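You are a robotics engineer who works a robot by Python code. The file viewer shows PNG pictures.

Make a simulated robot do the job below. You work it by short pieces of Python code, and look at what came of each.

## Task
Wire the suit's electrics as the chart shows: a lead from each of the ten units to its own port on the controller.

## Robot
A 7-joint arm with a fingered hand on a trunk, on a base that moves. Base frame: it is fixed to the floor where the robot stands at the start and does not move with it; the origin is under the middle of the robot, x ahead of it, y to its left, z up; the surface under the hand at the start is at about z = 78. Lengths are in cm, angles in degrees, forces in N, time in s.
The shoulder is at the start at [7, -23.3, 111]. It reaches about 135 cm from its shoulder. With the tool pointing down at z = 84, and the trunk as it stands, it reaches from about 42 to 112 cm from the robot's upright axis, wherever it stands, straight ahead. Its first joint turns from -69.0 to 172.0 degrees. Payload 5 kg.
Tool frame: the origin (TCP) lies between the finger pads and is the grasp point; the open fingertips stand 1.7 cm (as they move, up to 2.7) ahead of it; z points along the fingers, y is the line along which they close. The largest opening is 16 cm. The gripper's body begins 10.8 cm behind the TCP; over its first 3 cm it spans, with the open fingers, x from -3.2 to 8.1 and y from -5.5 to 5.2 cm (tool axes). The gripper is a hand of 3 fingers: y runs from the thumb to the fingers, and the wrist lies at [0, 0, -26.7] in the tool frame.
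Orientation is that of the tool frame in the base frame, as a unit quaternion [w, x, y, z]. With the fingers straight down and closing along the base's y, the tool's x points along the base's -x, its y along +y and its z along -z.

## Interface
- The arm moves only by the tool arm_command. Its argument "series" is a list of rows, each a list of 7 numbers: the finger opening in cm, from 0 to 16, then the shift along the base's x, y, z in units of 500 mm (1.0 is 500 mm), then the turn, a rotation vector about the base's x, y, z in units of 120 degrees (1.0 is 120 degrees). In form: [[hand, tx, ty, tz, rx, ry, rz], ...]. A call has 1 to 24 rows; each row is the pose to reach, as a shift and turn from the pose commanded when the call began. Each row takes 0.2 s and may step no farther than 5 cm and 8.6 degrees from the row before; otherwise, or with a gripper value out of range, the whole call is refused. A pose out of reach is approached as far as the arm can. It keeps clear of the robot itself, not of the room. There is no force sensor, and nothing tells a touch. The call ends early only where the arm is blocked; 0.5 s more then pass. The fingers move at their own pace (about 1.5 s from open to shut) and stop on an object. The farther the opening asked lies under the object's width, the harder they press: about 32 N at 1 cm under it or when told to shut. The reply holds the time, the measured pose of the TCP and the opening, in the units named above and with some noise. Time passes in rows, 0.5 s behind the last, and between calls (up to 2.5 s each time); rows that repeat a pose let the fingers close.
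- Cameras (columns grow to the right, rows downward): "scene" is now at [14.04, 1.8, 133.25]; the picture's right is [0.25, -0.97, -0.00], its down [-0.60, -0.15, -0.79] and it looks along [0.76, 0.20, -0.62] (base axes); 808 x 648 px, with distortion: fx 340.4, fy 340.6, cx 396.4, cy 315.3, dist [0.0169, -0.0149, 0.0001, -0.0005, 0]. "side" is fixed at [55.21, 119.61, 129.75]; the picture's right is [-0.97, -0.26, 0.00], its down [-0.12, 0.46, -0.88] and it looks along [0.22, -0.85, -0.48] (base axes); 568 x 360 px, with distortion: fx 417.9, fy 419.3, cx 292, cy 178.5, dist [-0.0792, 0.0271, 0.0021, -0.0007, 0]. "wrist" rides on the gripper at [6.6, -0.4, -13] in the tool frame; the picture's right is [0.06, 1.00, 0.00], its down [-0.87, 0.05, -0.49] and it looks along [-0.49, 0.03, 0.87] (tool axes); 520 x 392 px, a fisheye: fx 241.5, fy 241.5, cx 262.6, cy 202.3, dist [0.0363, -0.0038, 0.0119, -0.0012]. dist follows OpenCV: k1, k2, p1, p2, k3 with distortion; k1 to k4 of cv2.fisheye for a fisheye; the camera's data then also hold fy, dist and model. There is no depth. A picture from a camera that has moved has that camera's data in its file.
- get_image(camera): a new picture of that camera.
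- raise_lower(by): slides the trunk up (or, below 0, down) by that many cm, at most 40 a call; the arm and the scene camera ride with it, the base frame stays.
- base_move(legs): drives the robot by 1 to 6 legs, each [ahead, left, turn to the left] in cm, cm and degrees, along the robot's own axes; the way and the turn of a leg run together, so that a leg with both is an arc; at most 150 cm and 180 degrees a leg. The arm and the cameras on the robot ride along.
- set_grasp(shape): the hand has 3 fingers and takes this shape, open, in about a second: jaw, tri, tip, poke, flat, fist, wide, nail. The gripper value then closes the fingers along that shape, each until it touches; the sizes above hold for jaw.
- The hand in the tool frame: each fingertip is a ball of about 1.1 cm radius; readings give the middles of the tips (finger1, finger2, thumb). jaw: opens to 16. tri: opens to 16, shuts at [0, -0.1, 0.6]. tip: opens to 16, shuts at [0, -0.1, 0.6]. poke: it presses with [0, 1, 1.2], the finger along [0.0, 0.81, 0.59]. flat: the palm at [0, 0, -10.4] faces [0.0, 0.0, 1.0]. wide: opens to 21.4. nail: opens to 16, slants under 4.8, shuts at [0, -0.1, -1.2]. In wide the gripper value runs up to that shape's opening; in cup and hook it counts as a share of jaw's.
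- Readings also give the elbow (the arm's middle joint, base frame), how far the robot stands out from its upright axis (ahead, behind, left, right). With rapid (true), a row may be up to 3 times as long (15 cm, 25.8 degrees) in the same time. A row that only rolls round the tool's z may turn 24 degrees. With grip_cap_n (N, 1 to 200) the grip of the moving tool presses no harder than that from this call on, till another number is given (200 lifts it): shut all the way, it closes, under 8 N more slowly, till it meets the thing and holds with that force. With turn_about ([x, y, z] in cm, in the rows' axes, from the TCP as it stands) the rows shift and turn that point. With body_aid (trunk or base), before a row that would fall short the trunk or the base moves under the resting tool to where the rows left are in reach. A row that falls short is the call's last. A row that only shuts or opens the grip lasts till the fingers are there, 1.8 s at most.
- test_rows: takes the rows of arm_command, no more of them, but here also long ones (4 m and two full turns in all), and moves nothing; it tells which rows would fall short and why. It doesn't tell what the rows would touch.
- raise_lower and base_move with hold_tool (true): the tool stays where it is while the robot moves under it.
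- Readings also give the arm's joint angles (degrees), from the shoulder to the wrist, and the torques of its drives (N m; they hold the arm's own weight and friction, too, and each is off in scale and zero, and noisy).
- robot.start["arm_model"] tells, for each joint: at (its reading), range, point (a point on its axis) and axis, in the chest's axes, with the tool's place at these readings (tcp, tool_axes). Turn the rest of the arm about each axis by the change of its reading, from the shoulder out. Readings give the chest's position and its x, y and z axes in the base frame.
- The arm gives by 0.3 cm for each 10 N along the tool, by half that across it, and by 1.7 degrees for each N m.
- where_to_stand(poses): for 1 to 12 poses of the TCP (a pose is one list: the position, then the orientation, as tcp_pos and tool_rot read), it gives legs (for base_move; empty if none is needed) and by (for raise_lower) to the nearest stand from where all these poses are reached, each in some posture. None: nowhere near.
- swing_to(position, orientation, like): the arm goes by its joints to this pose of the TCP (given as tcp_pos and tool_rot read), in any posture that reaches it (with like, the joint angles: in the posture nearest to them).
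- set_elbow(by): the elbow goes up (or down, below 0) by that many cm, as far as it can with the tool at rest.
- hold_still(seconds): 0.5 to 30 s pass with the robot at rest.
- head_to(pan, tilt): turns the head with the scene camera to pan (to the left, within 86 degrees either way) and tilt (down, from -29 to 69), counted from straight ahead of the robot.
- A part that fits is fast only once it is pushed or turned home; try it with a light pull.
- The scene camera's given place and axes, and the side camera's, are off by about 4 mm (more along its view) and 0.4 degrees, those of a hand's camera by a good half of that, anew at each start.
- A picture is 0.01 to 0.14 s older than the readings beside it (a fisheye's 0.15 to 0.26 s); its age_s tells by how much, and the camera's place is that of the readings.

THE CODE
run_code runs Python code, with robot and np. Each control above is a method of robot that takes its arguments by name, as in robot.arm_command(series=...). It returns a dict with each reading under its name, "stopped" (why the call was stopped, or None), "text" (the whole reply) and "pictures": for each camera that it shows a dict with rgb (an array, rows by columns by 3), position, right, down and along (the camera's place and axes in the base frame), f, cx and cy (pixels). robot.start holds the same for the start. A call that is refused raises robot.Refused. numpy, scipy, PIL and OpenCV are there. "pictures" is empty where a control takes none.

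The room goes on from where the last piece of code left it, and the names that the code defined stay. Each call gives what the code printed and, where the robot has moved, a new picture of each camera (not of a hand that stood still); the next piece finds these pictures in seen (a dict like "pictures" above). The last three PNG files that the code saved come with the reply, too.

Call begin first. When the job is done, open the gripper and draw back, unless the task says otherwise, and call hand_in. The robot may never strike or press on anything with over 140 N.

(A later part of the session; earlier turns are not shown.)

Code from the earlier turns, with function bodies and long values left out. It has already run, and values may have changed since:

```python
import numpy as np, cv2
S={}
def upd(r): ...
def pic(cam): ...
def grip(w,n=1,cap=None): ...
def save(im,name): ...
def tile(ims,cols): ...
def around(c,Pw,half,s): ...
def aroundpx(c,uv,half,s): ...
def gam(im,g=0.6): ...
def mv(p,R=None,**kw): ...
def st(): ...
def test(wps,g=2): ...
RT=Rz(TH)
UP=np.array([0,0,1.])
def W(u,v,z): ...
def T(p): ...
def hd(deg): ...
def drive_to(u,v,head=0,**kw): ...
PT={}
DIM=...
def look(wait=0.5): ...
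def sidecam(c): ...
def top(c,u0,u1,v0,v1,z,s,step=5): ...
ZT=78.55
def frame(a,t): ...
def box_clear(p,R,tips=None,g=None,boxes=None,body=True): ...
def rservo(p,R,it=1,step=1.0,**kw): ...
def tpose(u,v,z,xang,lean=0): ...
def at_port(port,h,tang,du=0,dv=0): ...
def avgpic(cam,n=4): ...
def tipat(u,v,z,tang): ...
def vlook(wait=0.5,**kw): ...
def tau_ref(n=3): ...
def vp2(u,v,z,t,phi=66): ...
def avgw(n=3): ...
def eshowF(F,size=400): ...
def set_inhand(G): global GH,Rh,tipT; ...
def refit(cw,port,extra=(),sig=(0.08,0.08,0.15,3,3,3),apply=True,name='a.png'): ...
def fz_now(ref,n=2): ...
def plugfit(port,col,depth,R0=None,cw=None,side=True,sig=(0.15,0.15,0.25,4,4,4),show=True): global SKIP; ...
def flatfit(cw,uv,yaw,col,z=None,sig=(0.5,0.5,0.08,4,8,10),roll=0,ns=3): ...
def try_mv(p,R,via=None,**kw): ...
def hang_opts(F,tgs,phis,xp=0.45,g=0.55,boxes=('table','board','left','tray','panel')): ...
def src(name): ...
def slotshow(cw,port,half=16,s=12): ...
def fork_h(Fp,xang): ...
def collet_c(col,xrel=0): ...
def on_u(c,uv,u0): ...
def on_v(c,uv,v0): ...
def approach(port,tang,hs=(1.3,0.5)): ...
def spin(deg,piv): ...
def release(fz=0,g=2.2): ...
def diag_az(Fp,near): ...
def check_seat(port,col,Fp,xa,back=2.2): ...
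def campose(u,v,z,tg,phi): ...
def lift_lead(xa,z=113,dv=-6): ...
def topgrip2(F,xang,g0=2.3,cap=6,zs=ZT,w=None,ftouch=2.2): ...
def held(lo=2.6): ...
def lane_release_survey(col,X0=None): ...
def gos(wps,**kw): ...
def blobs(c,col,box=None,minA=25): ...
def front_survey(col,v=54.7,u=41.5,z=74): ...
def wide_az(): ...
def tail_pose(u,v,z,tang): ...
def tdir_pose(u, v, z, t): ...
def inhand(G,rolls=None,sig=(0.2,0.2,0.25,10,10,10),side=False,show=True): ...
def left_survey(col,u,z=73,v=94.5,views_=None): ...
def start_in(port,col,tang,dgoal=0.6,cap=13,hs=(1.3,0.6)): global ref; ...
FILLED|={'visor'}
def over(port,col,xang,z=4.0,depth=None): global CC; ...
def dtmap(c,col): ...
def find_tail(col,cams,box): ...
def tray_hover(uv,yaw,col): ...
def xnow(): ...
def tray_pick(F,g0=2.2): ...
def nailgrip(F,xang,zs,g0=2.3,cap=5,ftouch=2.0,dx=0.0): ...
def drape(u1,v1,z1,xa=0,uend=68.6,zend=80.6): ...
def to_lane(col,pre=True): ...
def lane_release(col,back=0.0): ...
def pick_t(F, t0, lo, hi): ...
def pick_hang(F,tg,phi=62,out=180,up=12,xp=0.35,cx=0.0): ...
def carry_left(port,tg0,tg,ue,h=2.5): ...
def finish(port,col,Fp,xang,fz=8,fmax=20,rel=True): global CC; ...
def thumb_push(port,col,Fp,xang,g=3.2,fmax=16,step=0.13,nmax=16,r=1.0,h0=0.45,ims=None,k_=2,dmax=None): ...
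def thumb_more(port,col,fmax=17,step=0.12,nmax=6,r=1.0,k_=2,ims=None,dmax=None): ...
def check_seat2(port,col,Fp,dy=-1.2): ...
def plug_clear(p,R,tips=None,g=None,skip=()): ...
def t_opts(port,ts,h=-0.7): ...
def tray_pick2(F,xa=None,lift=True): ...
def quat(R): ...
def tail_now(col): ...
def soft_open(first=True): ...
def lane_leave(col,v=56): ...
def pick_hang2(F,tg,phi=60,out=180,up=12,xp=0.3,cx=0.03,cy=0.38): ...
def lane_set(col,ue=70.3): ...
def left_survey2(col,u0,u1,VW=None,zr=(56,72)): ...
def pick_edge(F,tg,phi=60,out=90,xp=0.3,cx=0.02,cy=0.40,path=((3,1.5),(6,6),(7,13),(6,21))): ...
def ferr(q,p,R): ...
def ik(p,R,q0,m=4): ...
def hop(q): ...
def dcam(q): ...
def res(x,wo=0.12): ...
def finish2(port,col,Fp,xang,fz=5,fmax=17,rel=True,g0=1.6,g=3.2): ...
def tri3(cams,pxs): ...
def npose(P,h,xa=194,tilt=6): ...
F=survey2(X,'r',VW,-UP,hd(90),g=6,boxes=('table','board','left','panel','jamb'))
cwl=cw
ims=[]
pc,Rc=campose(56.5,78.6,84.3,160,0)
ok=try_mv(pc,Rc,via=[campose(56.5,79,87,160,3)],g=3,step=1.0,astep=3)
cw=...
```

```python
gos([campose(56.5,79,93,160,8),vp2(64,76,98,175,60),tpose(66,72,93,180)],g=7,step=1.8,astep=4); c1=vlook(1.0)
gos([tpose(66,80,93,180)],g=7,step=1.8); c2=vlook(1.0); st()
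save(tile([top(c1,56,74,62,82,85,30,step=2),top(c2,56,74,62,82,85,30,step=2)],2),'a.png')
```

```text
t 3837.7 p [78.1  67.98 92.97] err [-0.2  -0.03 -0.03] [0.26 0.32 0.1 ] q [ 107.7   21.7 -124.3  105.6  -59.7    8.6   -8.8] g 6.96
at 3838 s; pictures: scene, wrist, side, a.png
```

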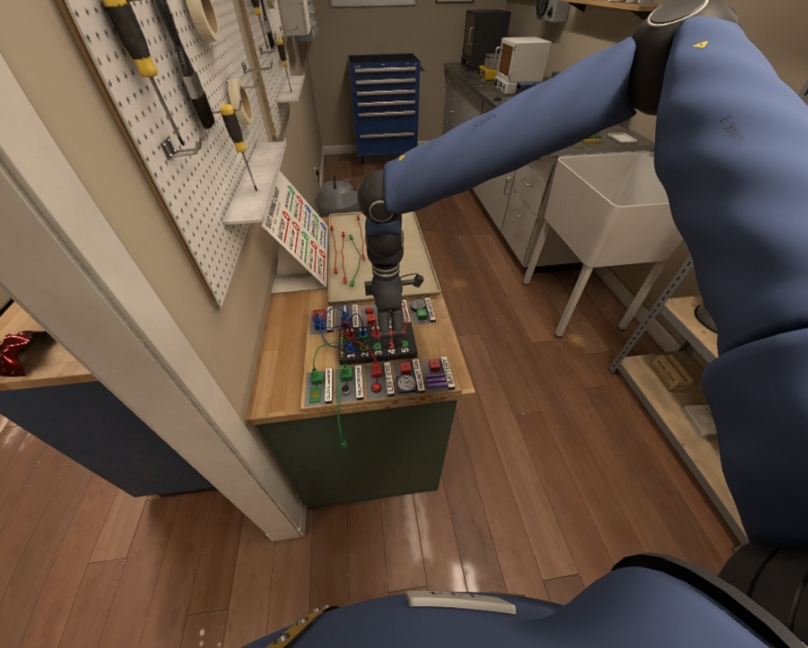

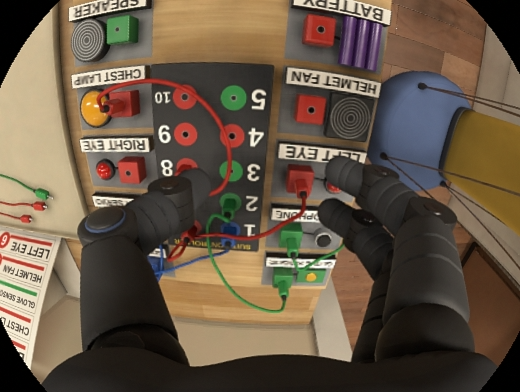

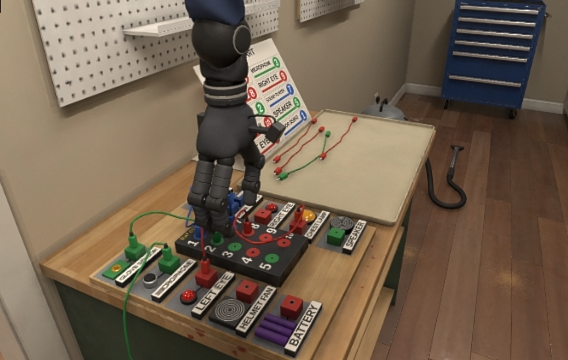

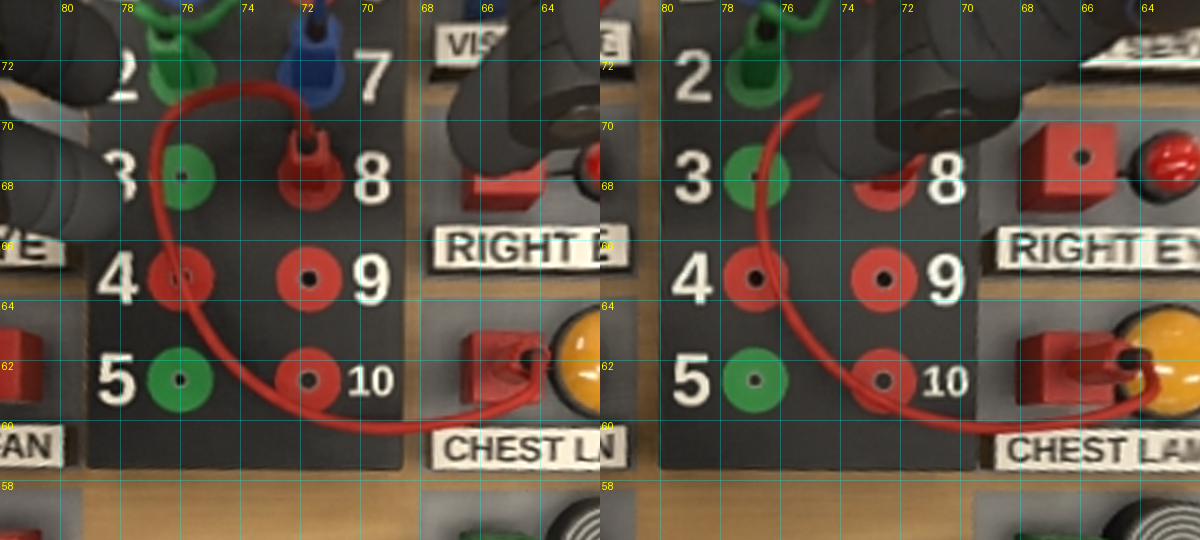

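```python
gos([tpose(64,70,106,140)],step=2.5,g=3.2)
drive_to(70,135.5,-90,hold_tool=True); S['off']=np.zeros(3); print(S['r']['chest position'])
path=[tpose(66,58,100,115),tpose(70,30,90,90),tpose(70,28,84.8,90)]; print(test(path+[tpose(72,28,81.4,90),tpose(64,34,81.4,90)])[:120])
gos(path,g=3.2,step=2.5); cw=look(0.8); F=flatfit(cw,(70,28),90,'r',sig=(0.6,0.7,0.06,4,6,10),ns=4)
save(tile([eshowF(F,400)[0],top(cw,64,76,22,34,ZT+0.6,33)],2),'a.png')
```

```text
base [ 70.66 135.42   0.  ] -89.9 tcp [ 64.06  69.99 106.01]
[91.59, 121.26, 135.84]
would fall short: row 3, 4, 5 (row 3: joint 3 at its end (1 is at the shoulder); short by 5.1 cm and 0.0 degrees; anothe
Traceback (most recent call last):
  File "code360", line 4, in <module>
    gos(path,g=3.2,step=2.5); cw=look(0.8); F=flatfit(cw,(70,28),90,'r',sig=(0.6,0.7,0.06,4,6,10),ns=4)
    ~~~^^^^^^^^^^^^^^^^^^^^^
  File "code237", line 2, in gos
    for wp in wps: go([wp],**kw)
                   ~~^^^^^^^^^^^
RuntimeError: unreachable: would fall short: row 1 (row 1: joint 3 at its end (1 is at the shoulder); short by 4.4 cm and 0.0 degrees; another posture of the arm reaches the last pose; with body_aid the robot looks for a place from which the rows are in reach)
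fingertips at the last pose, as now bent (base frame): [[76.6, 17.1, 84.2], [76.0, 14.1, 84.2],
at 3849 s; pictures: scene, wrist, side
```

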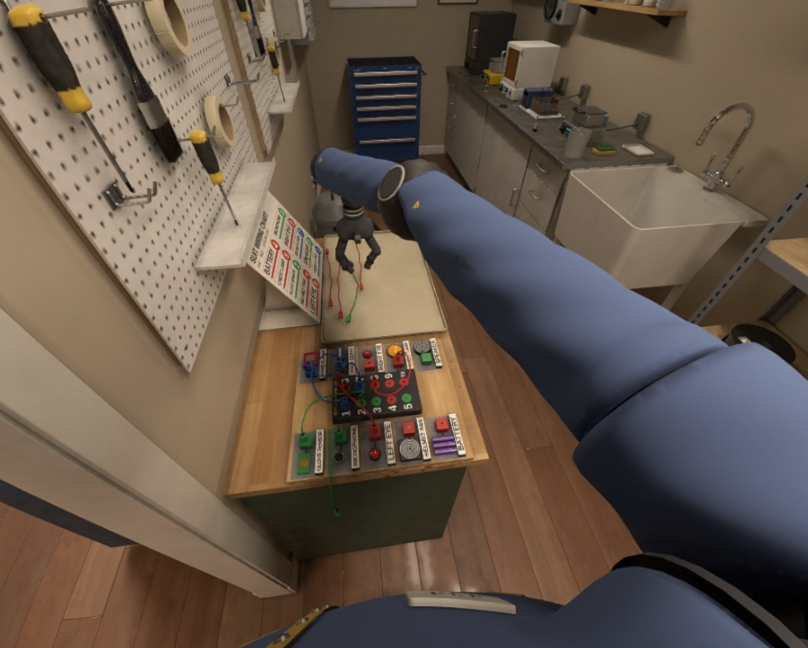

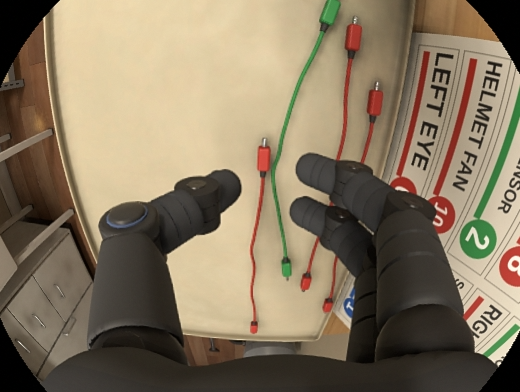

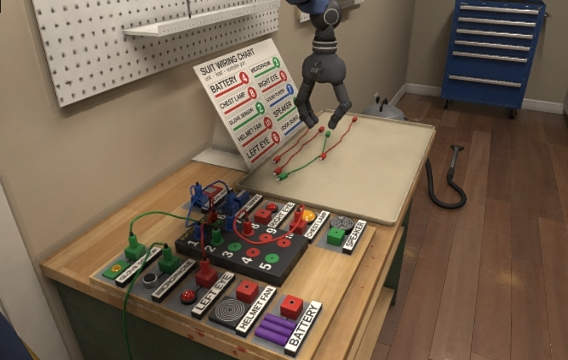

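```python
code='''
def drag(F,uv,xa=90,lean=28,k=0,g=2.0,f=2.0,mid=None):
    grip(g,2,cap=30); cw=look(); R=tpose(0,0,0,xa,lean)[1]; tip=S['tips'][k].copy(); r=0.95 if k<2 else 1.05
    P=lambda u,v,h: W(u,v,ZT+1.24+r+h)-R@tip
    u,v,_=T(F['p']); rservo(P(u,v,0.5),R,it=1,step=0.8); ref=tau_ref(2)
    for i in range(9):
        mv(S['cp']-UP*0.12); fz=fz_now(ref,1)
        if fz>f and i>1: break
    cw=look(); h=(S['mp']+S['mR']@S['tips'][k])[2]-r-ZT; print(' touch',i,'%.1f N h %.2f'%(fz,h)); ims=[gam(aroundpx(cw,(280,180),60,3),0.7)]
    p0=S['cp'].copy(); pts=([mid] if mid else [])+[uv]
    for q in pts: mv(p0+RT@np.array([q[0]-u,q[1]-v,0]),step=0.6); cw=look(); ims.append(gam(aroundpx(cw,(280,180),60,3),0.7))
    mv(S['cp']+UP*4,step=1.0); save(tile(ims,3),'b.png')
'''
open('lib20.py','a').write(code); exec(code)
mv(*tpose(68,29,85,90,28),g=3.2,step=1.5,astep=4); cw=look(0.8); F=flatfit(cw,(70,28),90,'r',sig=(0.6,0.7,0.06,4,6,10),ns=4); st()
drag(F,(63.5,37),mid=(66.5,30.5))
gos([tpose(63.5,37,85,92)],g=3.2,step=1.5,astep=4); cw=look(0.8); save(top(cw,54,82,24,48,ZT+0.6,25),'a.png')
```

```text
flat [69.88 28.27 79.15] yaw 90.8 pitch 1.4 [136] rms 0.18 129.2
t 3851.5 p [71.68 17.74 85.02] err [-0.17  0.36  0.02] [0.34 0.04 0.04] q [  90.3   11.8 -117.1   65.1  -49.7  -12.1   55.5] g 3.22
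 touch 3 2.9 N h 1.66
at 3872 s; pictures: scene, wrist, side, b.png, a.png
```

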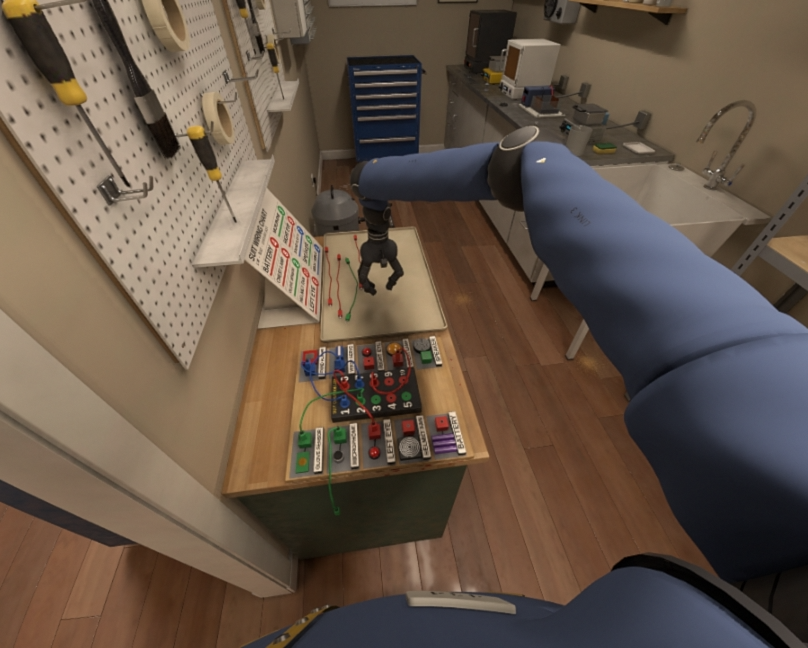

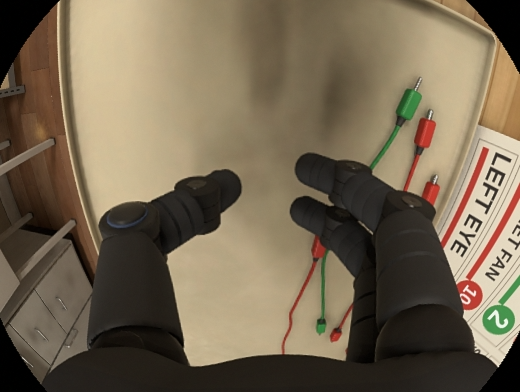

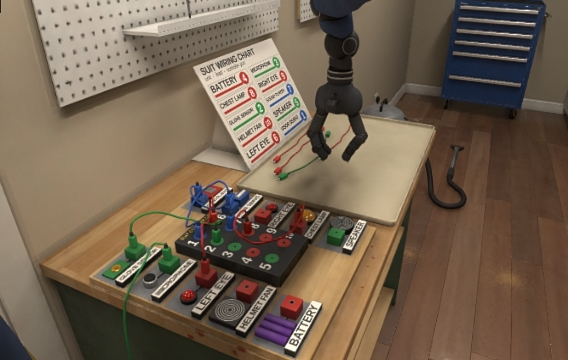

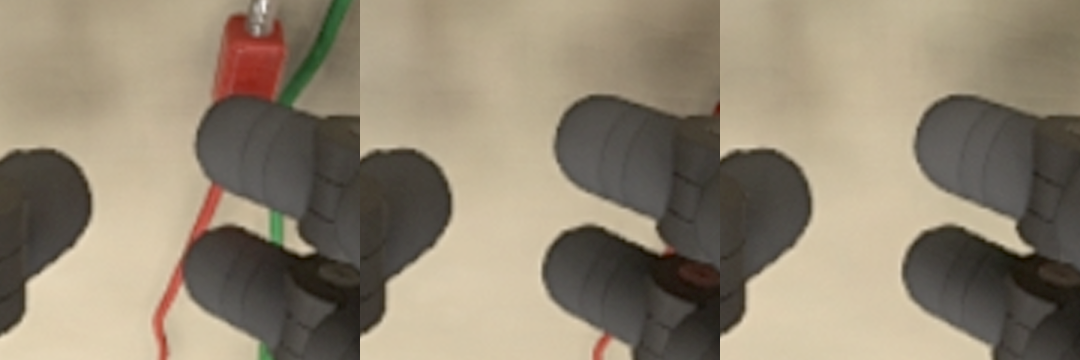

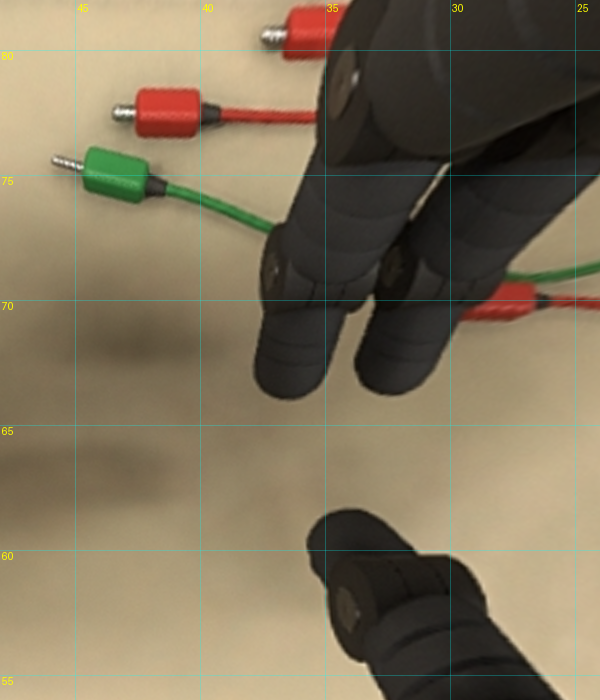

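```python
code='''
def drag(F,uv,xa=90,lean=28,k=0,g=2.0,f=6.0,mid=None):
    grip(g,2,cap=30); cw=look(); R=tpose(0,0,0,xa,lean)[1]; tip=S['tips'][k].copy(); r=0.95 if k<2 else 1.05
    P=lambda u,v,h: W(u,v,ZT+1.24+r+h)-R@tip
    u,v,_=T(F['p']); mv(P(u,v,3),R,step=1.5,astep=4); rservo(P(u,v,0.3),R,it=1,step=0.8); ref=tau_ref(2); n=0
    for i in range(12):
        mv(S['cp']-UP*0.12); fz=fz_now(ref,1); cw=look(); h=(S['mp']+S['mR']@S['tips'][k])[2]-r-ZT; print('  %.1f N h %.2f'%(fz,h),S['tips'][k]); n+=h<1.33
        if (fz>f and h<1.45) or h<1.1 or n>=3: break
    ims=[gam(aroundpx(cw,(280,180),60,3),0.7)]
    p0=S['cp'].copy(); pts=([mid] if mid else [])+[uv]
    for q in pts: mv(p0+RT@np.array([q[0]-u,q[1]-v,0]),step=0.6); cw=look(); ims.append(gam(aroundpx(cw,(280,180),60,3),0.7))
    mv(S['cp']+UP*4,step=1.0); save(tile(ims,3),'b.png')
'''
open('lib20.py','a').write(code); exec(code)
drag(F,(63.5,37),mid=(67,31))
gos([tpose(63.5,37,85,92)],g=3.2,step=1.5,astep=4); cw=look(0.8); save(top(cw,54,82,24,48,ZT+0.6,25),'a.png')
```

```text
1.2 N h 1.50 [1.49 2.03 0.67]
  4.6 N h 1.49 [1.49 2.03 0.67]
  5.7 N h 1.49 [1.49 2.03 0.67]
  6.8 N h 1.45 [1.49 2.03 0.67]
  10.6 N h 1.45 [1.49 2.03 0.67]
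  13.1 N h 1.45 [1.49 2.03 0.67]
  13.6 N h 1.43 [1.49 2.03 0.67]
at 3899 s; pictures: scene, wrist, side, b.png, a.png
```

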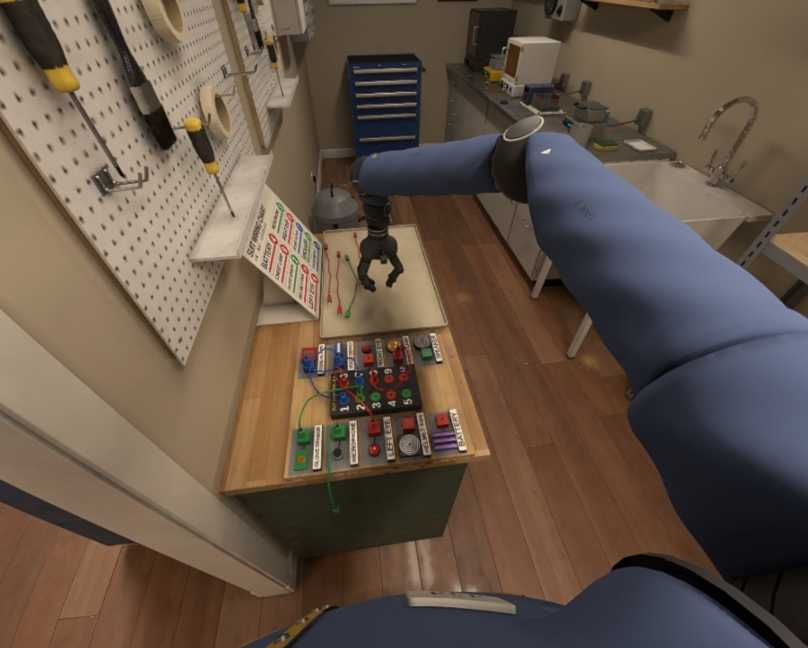

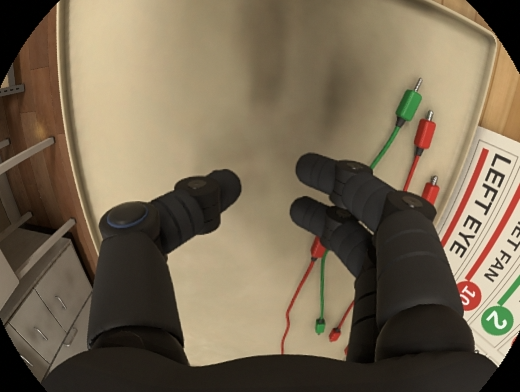

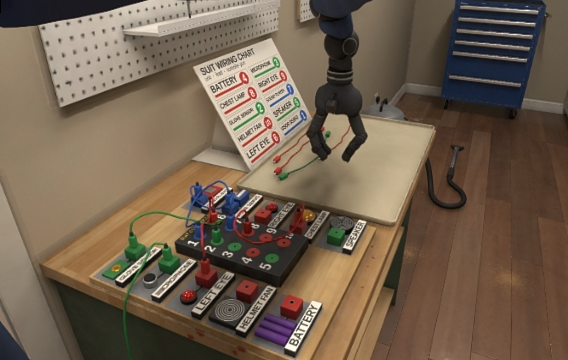

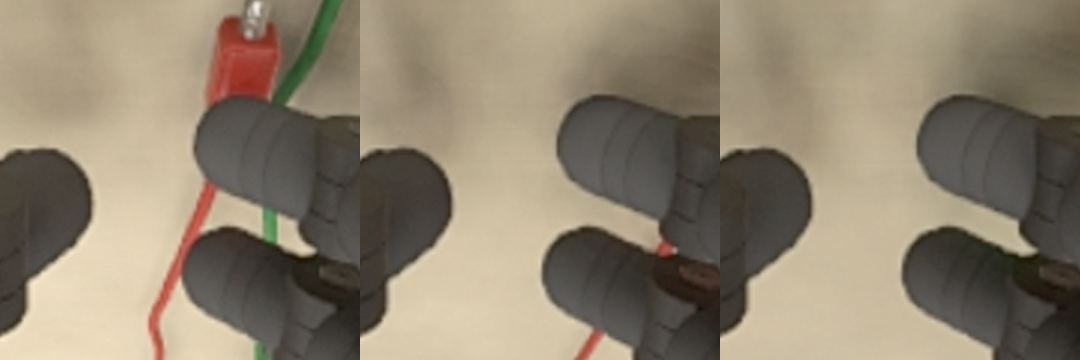

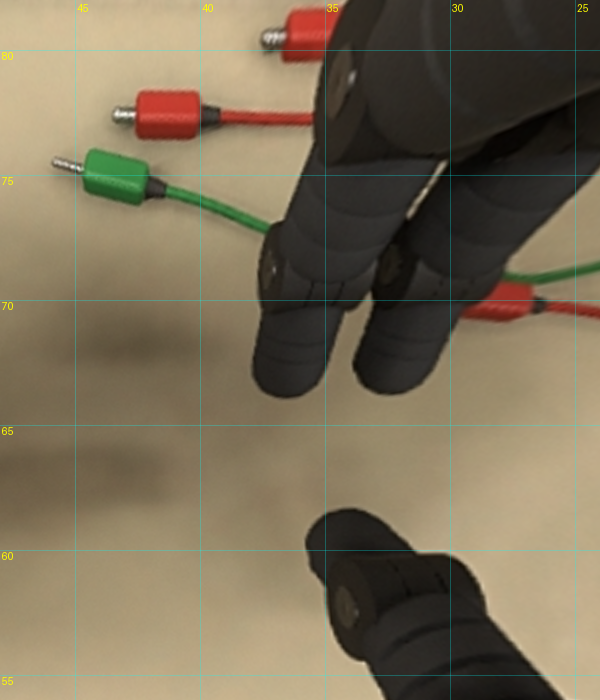

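```python
code='''
def nudge(P0,P1,xa=90,lean=0,k=None,g=2.0,h=0.55,via=()):
    # fingertip k (None: middle of the two fingers) goes down at P0 to h over the tray floor and slides to P1
    grip(g,2,cap=30); cw=look(); R=tpose(0,0,0,xa,lean)[1]; tip=S['tips'][k].copy() if k is not None else S['tips'][:2].mean(0)
    P=lambda q,hh: W(q[0],q[1],ZT+1.2+hh)-R@tip
    mv(P(P0,3.5),R,step=1.5,astep=4); rservo(P(P0,1.6),R,it=1,step=0.8); cw=rservo(P(P0,h),R,it=1,step=0.4); ims=[gam(aroundpx(cw,(280,185),60,3),0.7)]; p0=S['cp'].copy()
    for q in list(via)+[P1]: mv(p0+RT@np.array([q[0]-P0[0],q[1]-P0[1],0]),step=0.6); cw=look(); ims.append(gam(aroundpx(cw,(280,185),60,3),0.7))
    mv(S['cp']+UP*4,step=1.0); save(tile(ims,3),'b.png')
'''
open('lib20.py','a').write(code); exec(code)
gos([tpose(63.5,38,92,92)],g=3.2,step=2); drive_to(69,129.5,-90,hold_tool=True); S['off']=np.zeros(3); st()
print(test([tpose(69,28,84,90),tpose(69,28,80,90),tpose(62,28,78.3,90)])[:120])
nudge((71.9,28.2),(66.0,28.2),g=4.5)
gos([tpose(64.3,28.2,84.8,91)],g=3.2,step=1.5,astep=4); cw=look(0.8); save(top(cw,56,78,20,38,ZT+0.6,25),'a.png')
```

```text
base [ 69.25 129.64   0.  ] -89.8 tcp [63.33 37.97 92.09]
t 3902.1 p [68.73 27.   92.09] err [0. 0. 0.] [0. 0. 0.] q [  98.6   15.  -114.5   72.9  -70.7   14.1   56.5] g 3.2
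every row is in reach
fingertips at the last pose, as now bent (base frame): [[68.6, 18.4, 77.6], [68.1, 15.5, 77.6], [6
at 3918 s; pictures: scene, wrist, side, b.png, a.png
```

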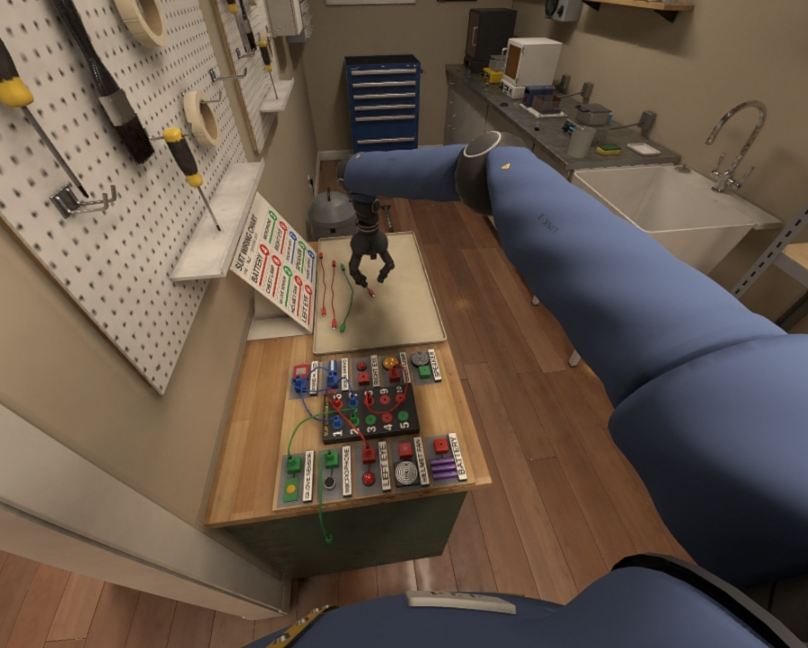

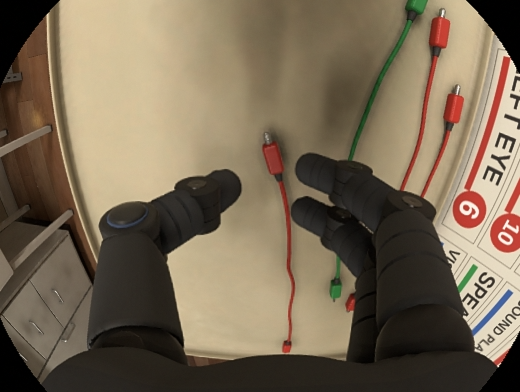

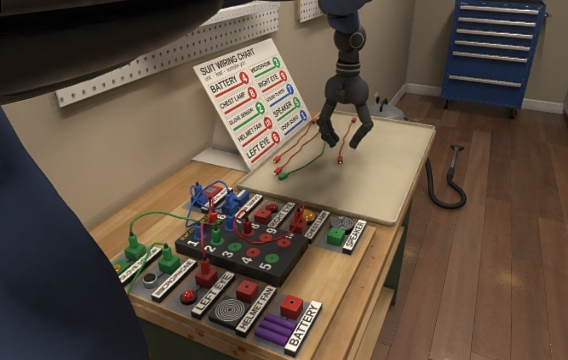

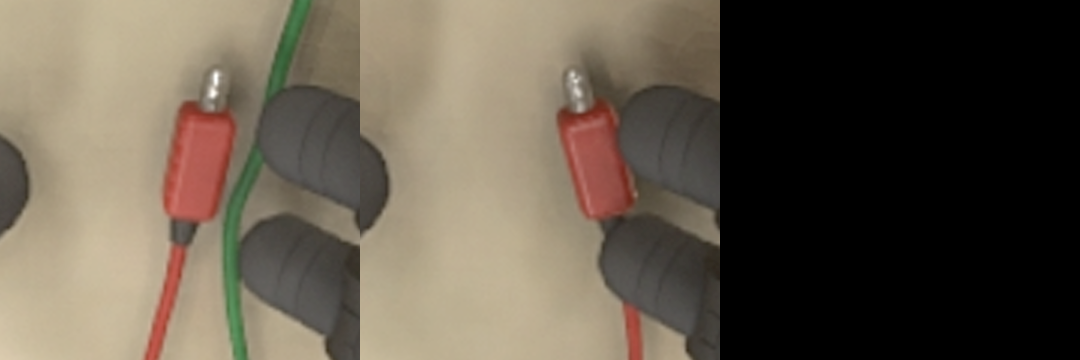

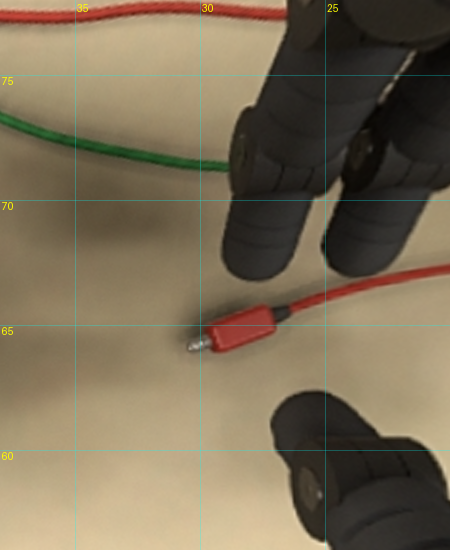

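```python
mv(*tpose(64.9,28.3,84.8,106),step=1.0,astep=4); cw=look(0.8); F=flatfit(cw,(64.9,28.3),108,'r',sig=(0.5,0.5,0.06,4,6,8),ns=4)
assert F['n'][0]>110 and F['rms']<0.3
if tray_pick2(F):
    drive_to(70,137,-90,hold_tool=True); S['off']=np.zeros(3); assert held()
    XL=lane_set('r',70.6)
```

```text
flat [64.85 28.5  79.14] yaw 110.7 pitch -0.1 [151] rms 0.15 126.6
 nail k 9 f 3.0 z -0.33 [[1.54, -1.21], [1.4, -1.18], [-1.62, -1.37]] [[1.54, -1.21], [1.4, -1.18], [-1.62, -1.37]]
[ 1.54  1.4  -1.62]
base [ 69.74 136.55   0.  ] -90.2 tcp [ 61.88  37.87 113.58]
 tail [41.06 58.92 88.56] 0.3422556770152738 0.35664442787443673
[ 1.43  1.4  -1.66]
 tail [40.67 56.6  77.16] 0.42 0.50
at 3988 s; pictures: scene, wrist, side, b.png, a.png
```

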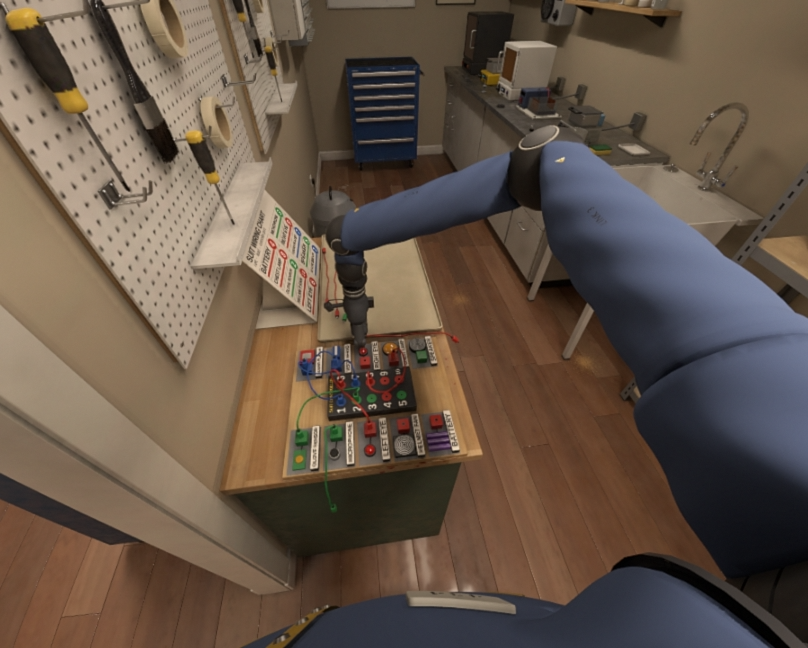

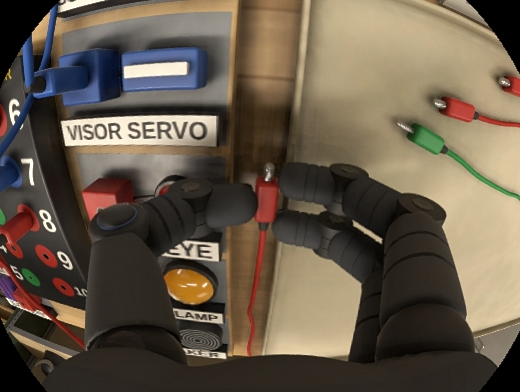

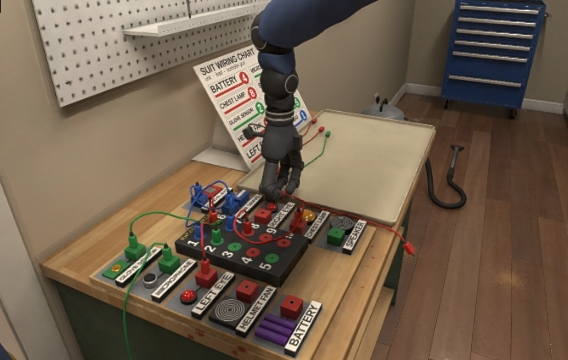

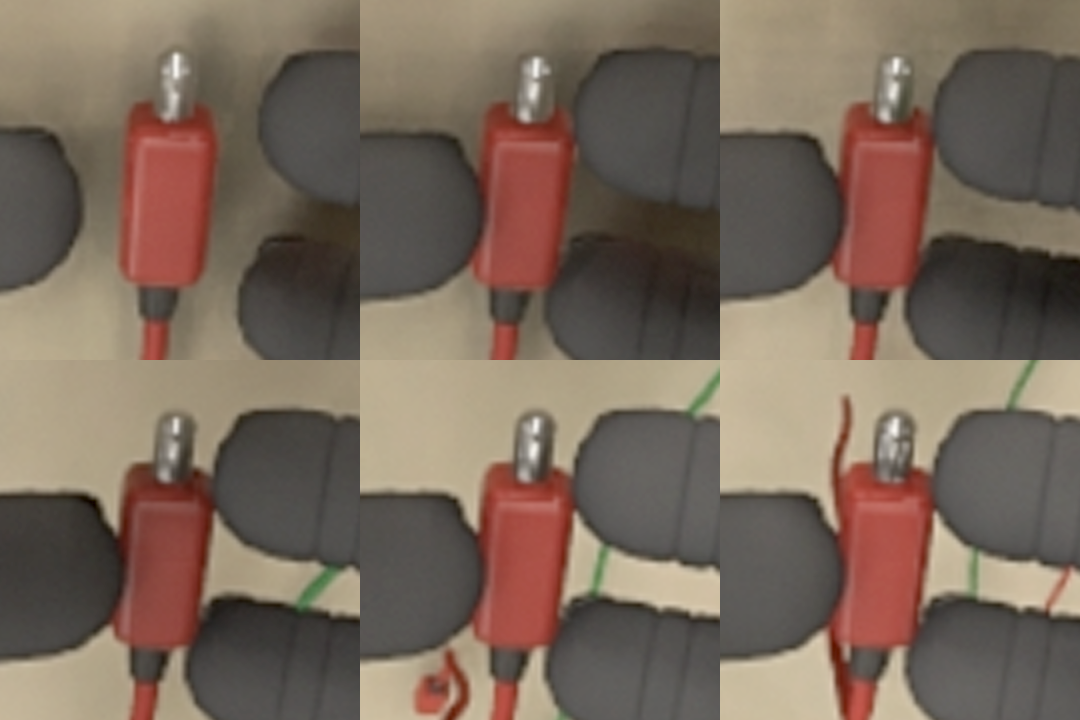

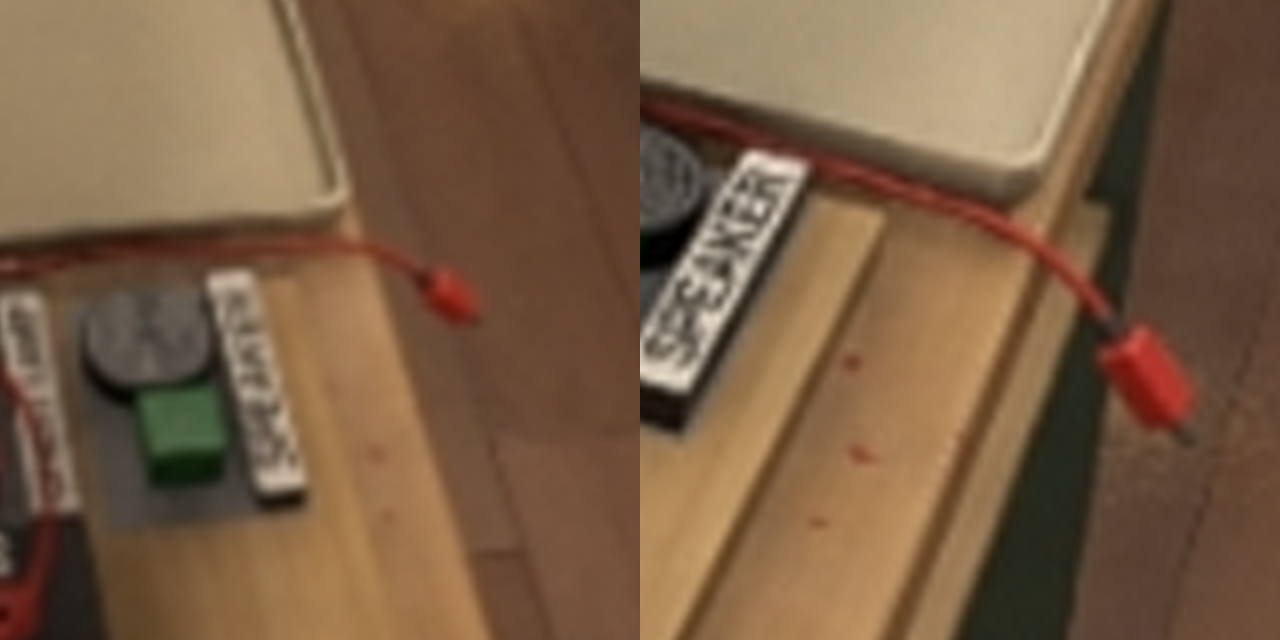

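```python
soft_open(); upd(robot.hold_still(seconds=1)); XL=tail_now('r')
F=lane_leave('r'); print(pick_t(F,190,160,215)); hang_opts(F,(165,175,185,195,205),(54,60))
```

```text
g 1.16 [ 1.74  1.6  -1.67]
 g 1.48 [ 1.74  1.64 -2.02]
 g 1.81 [ 1.91  1.85 -2.26]
 g 2.20 [ 2.16  2.17 -2.36]
 tail [40.67 56.62 76.59] 0.40 0.46
(248.0, 196.0) 8.595000267028809 [41.2  54.35 74.95]
 plug [40.74 54.32 74.67] a [-0.54  0.01 -0.84] w [-0.16 -0.98  0.09] [151, 150, 159] rms 0.24 sd [0.05 0.04 0.04 1.31 0.49 0.26] [389, 389, 388, 382, 364]
(212.36324331448452, np.float64(212.36324331448452))
165 roll -7 [(54, -0.42, 0.02, 0.1), (60, -0.78, 0.0, 0.14)]
175 roll 5 [(54, 0.36, -0.02, 0.1), (60, 0.05, 0.0, 0.13)]
185 roll 17 [(54, 0.92, -0.04, 0.17), (60, 0.78, 0.02, 0.21)]
195 roll 29 [(54, 0.9, 0.02, 0.3), (60, 0.45, 0.06, 0.35)]
205 roll 40 [(54, -0.2, 0.02, 0.38), (60, -0.61, 0.02, 0.43)]
at 4014 s; pictures: scene, wrist, side, b.png, a.png
```

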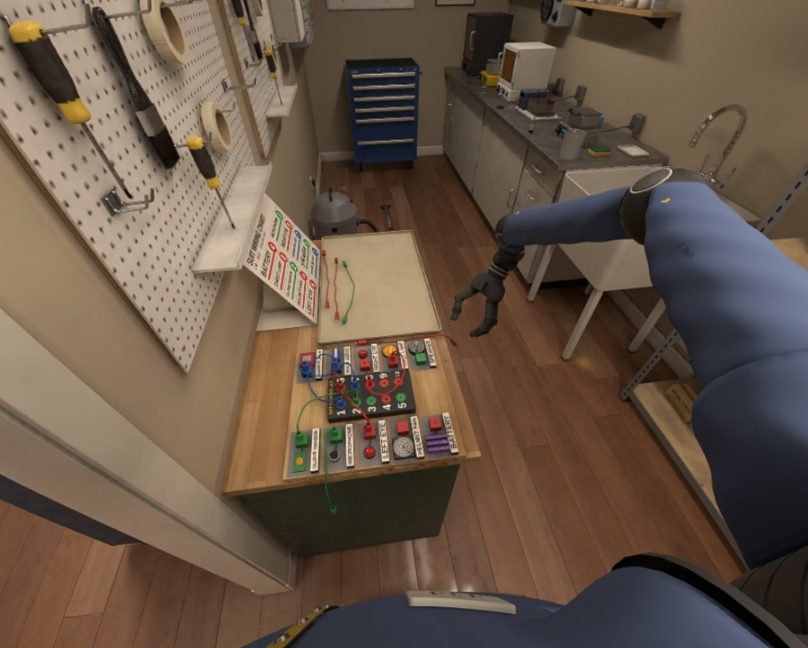

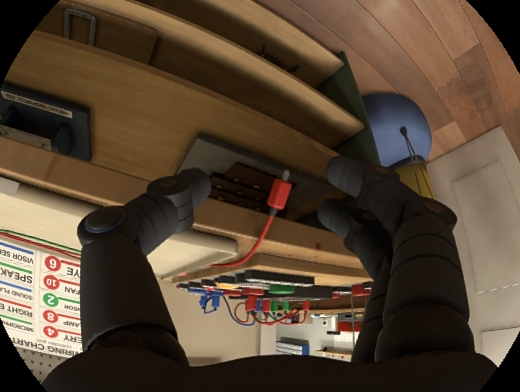

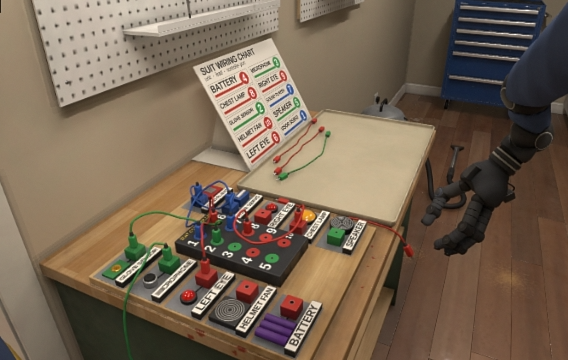

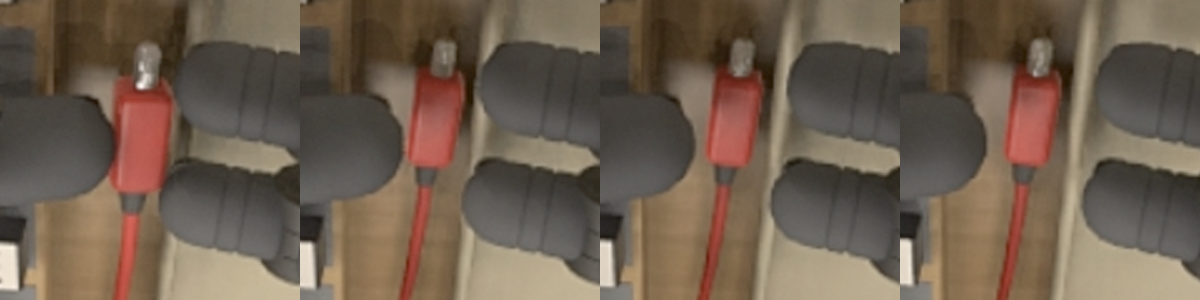

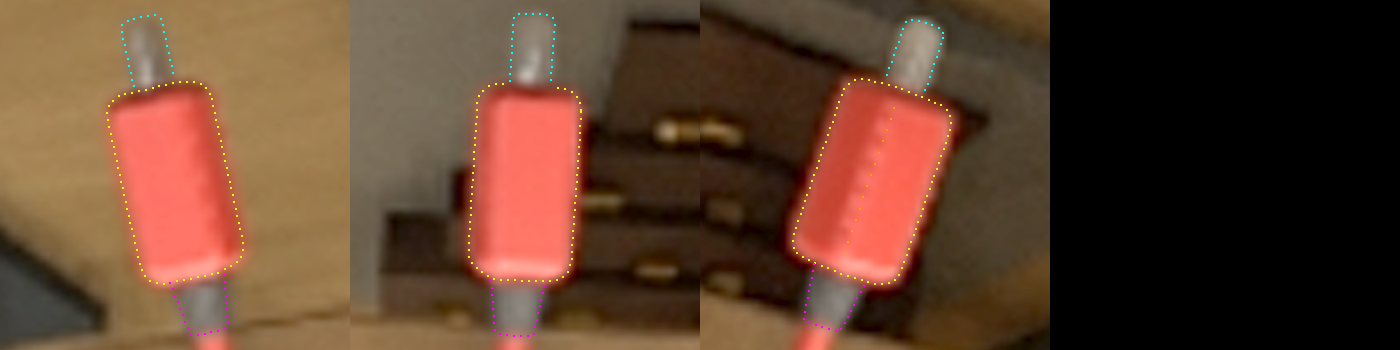

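```python
G=pick_hang2(F,195,phi=55,cy=0.32,xp=0.35); t_opts('p9',(100,120,140,150,165,180,195,210),h=-0.65)
```

```text
refit [40.8  54.34 74.65] [-0.54  0.01 -0.84] [-0.13 -0.99  0.07] [188, 153, 151, 162] 0.23
 in hand [0.2  0.28 0.77] a [ 0.56 -0.01  0.83] w [ 0.33 -0.92 -0.23] [216] rms 0.19 [(np.float64(167.0), 0.0, 0.0), (np.float64(167.0), 0.0, 0.1), (np.float64(166.9), 0.0, 0.0)]
 want [0.23 0.32 0.82]
1.7 [ 1.97  1.95 -2.04]
1.2 [ 1.67  1.74 -1.84]
0.7 [ 1.49  1.26 -1.55]
0.0 [ 1.34  1.31 -1.55]
[ 1.34  1.2  -1.42]
 in hand [0.42 0.23 0.8 ] a [ 0.52 -0.19  0.83] w [ 0.73 -0.41 -0.55] [140] rms 0.25 [(np.float64(97.5), 0.0, 0.0), (np.float64(93.3), 0.18, 51.4), (np.float64(93.1), 0.19, 51.6), (np.float64(91.6), 0.21, 51.3), (np.float64(91.6), 0.2, 51.4)]
 in hand [0.4  0.23 0.88] a [ 0.58 -0.21  0.79] w [ 0.7  -0.37 -0.61] [141] [101, 99, 94, 87] [ 1.34  1.2  -1.42]
 tipT [ 1.68 -0.24  2.63] axis [ 0.58 -0.21  0.79] t [ 0.82  0.15 -0.56]
100 {'p8': 1.02, 'p7': 4.04, 'p2': 4.11} {'board': 3.36, 'left': 6.79, 'right': 3.55}
120 {'p8': 0.87, 'p7': 4.3, 'chest': 4.66} {'board': 3.36, 'left': 6.42, 'right': 3.09}
140 {'p8': 0.69, 'chest': 3.41, 'p7': 4.22} {'board': 3.36, 'left': 6.38, 'right': 2.76}
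150 {'p8': 0.69, 'chest': 2.64, 'p7': 4.23} {'board': 3.36, 'left': 6.48, 'right': 2.65}
165 {'p8': 0.82, 'chest': 1.53, 'p7': 4.33} {'board': 3.36, 'left': 6.8, 'right': 2.57}
180 {'p8': 1.06, 'chest': 1.32, 'p7': 4.54} {'board': 3.36, 'left': 7.29, 'right': 2.54}
195 {'p8': 1.38, 'chest': 2.17, 'p7': 4.84} {'board': 3.36, 'left': 7.93, 'right': 2.57}
210 {'p8': 1.06, 'chest': 3.59, 'p7': 4.5} {'board': 3.36, 'left': 8.26, 'right': 2.7}
at 4033 s; pictures: scene, wrist, side, a.png
```

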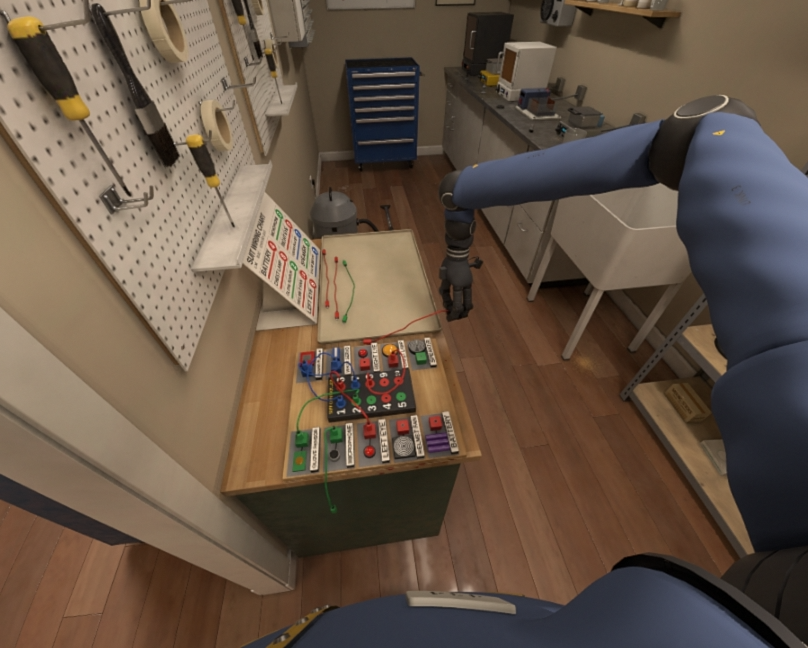

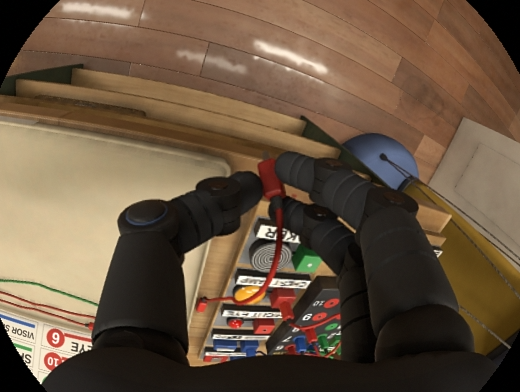

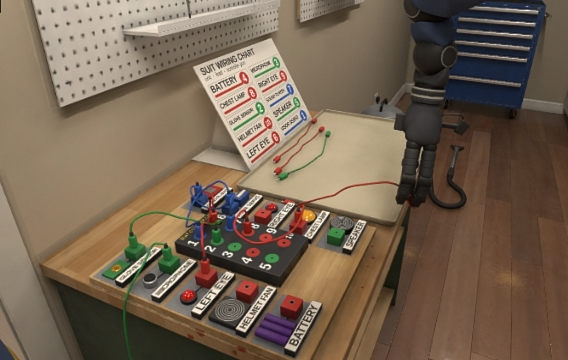

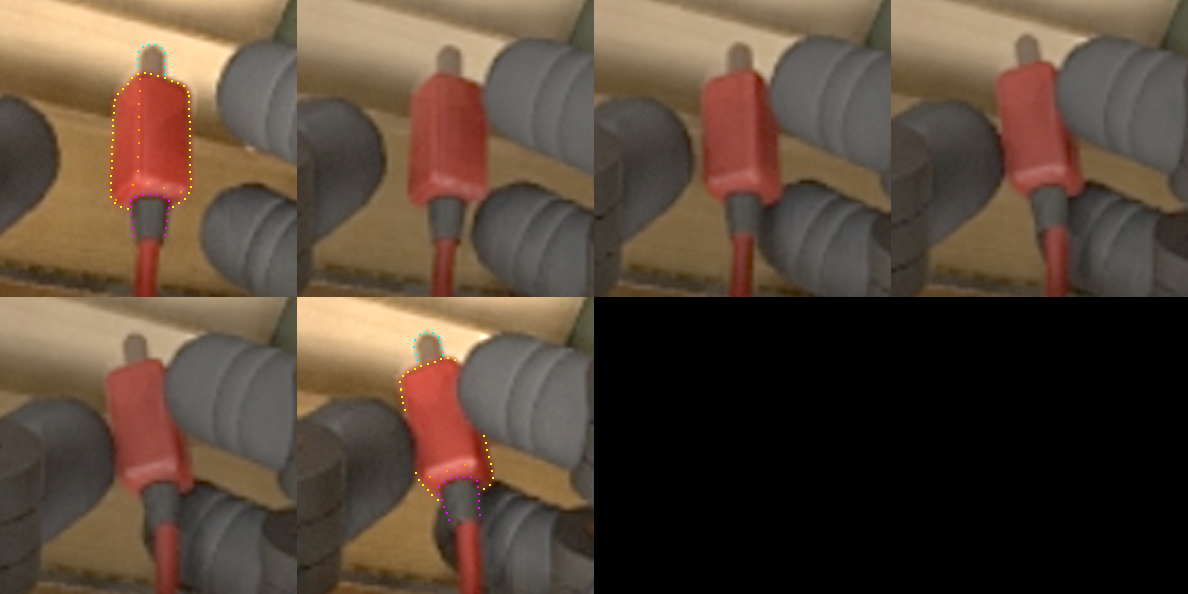

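```python
gos([tipat(48,54,98,190),tipat(54,48,109,175),tipat(55,44,114,165)],step=1.5); upd(robot.hold_still(seconds=3)); assert held(1.6)
cs_=pic('scene'); cd=sidecam(pic('side')); XL,s,sd=find_tail('r',[cs_,cd],[(55,68),(34,50),(82,95)]); print(XL,s,sd)
gos([tipat(56,45,104,165),tipat(58,54,99,165),tipat(62,64,94,165),at_port('p9',6,168),at_port('p9',3.0,168)],step=1.2,astep=3)
G=inhand(GH,side=True,rolls=(0,15,-15,45)); G=refit(S['cw'],'p9',name='b.png'); print(S['tips']); st()
cd=sidecam(avgpic('side',2)[0]); save(tile([gam(around(cd,W(*PT['p9'])+UP*3,36,6),0.7),slotshow(S['cw'],'p9',18,12)],2),'c.png')
```

```text
[59.5  40.75 93.11] 0.31265486878236715 0.46594555814804667
 in hand [0.45 0.18 0.77] a [ 0.53 -0.22  0.82] w [ 0.75 -0.32 -0.58] [135, 2] [111, 109, 107, 98] [ 1.33  1.06 -1.42]
 tipT [ 1.63 -0.31  2.59] axis [ 0.53 -0.22  0.82] t [ 0.85  0.14 -0.51]
 fit [0.46 0.17 0.74] [ 0.53 -0.22  0.82] [135, 3] rms 0.21 [0.03 0.01 0.06 1.52 0.29 0.62] [(np.float64(111.2), 0.0, 0.0), (np.float64(111.2), 0.0, 0.0)] dv [ 0.01 -0.   -0.  ]
 tipT [ 1.64 -0.31  2.56] axis [ 0.53 -0.22  0.82] t [ 0.85  0.14 -0.51]
[[ 1.5   1.33  0.63]
 [-1.49  1.06  0.58]
 [ 0.   -1.42  0.37]]
t 4056.6 p [75.93 59.54 88.6 ] err [-0.02 -0.04  0.02] [ 0.12 -0.14 -0.38] q [ 76.4  45.8 -96.5 108.8 -49.2  11.  -21.3] g 0.63
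at 4057 s; pictures: scene, wrist, side, b.png, c.png
```

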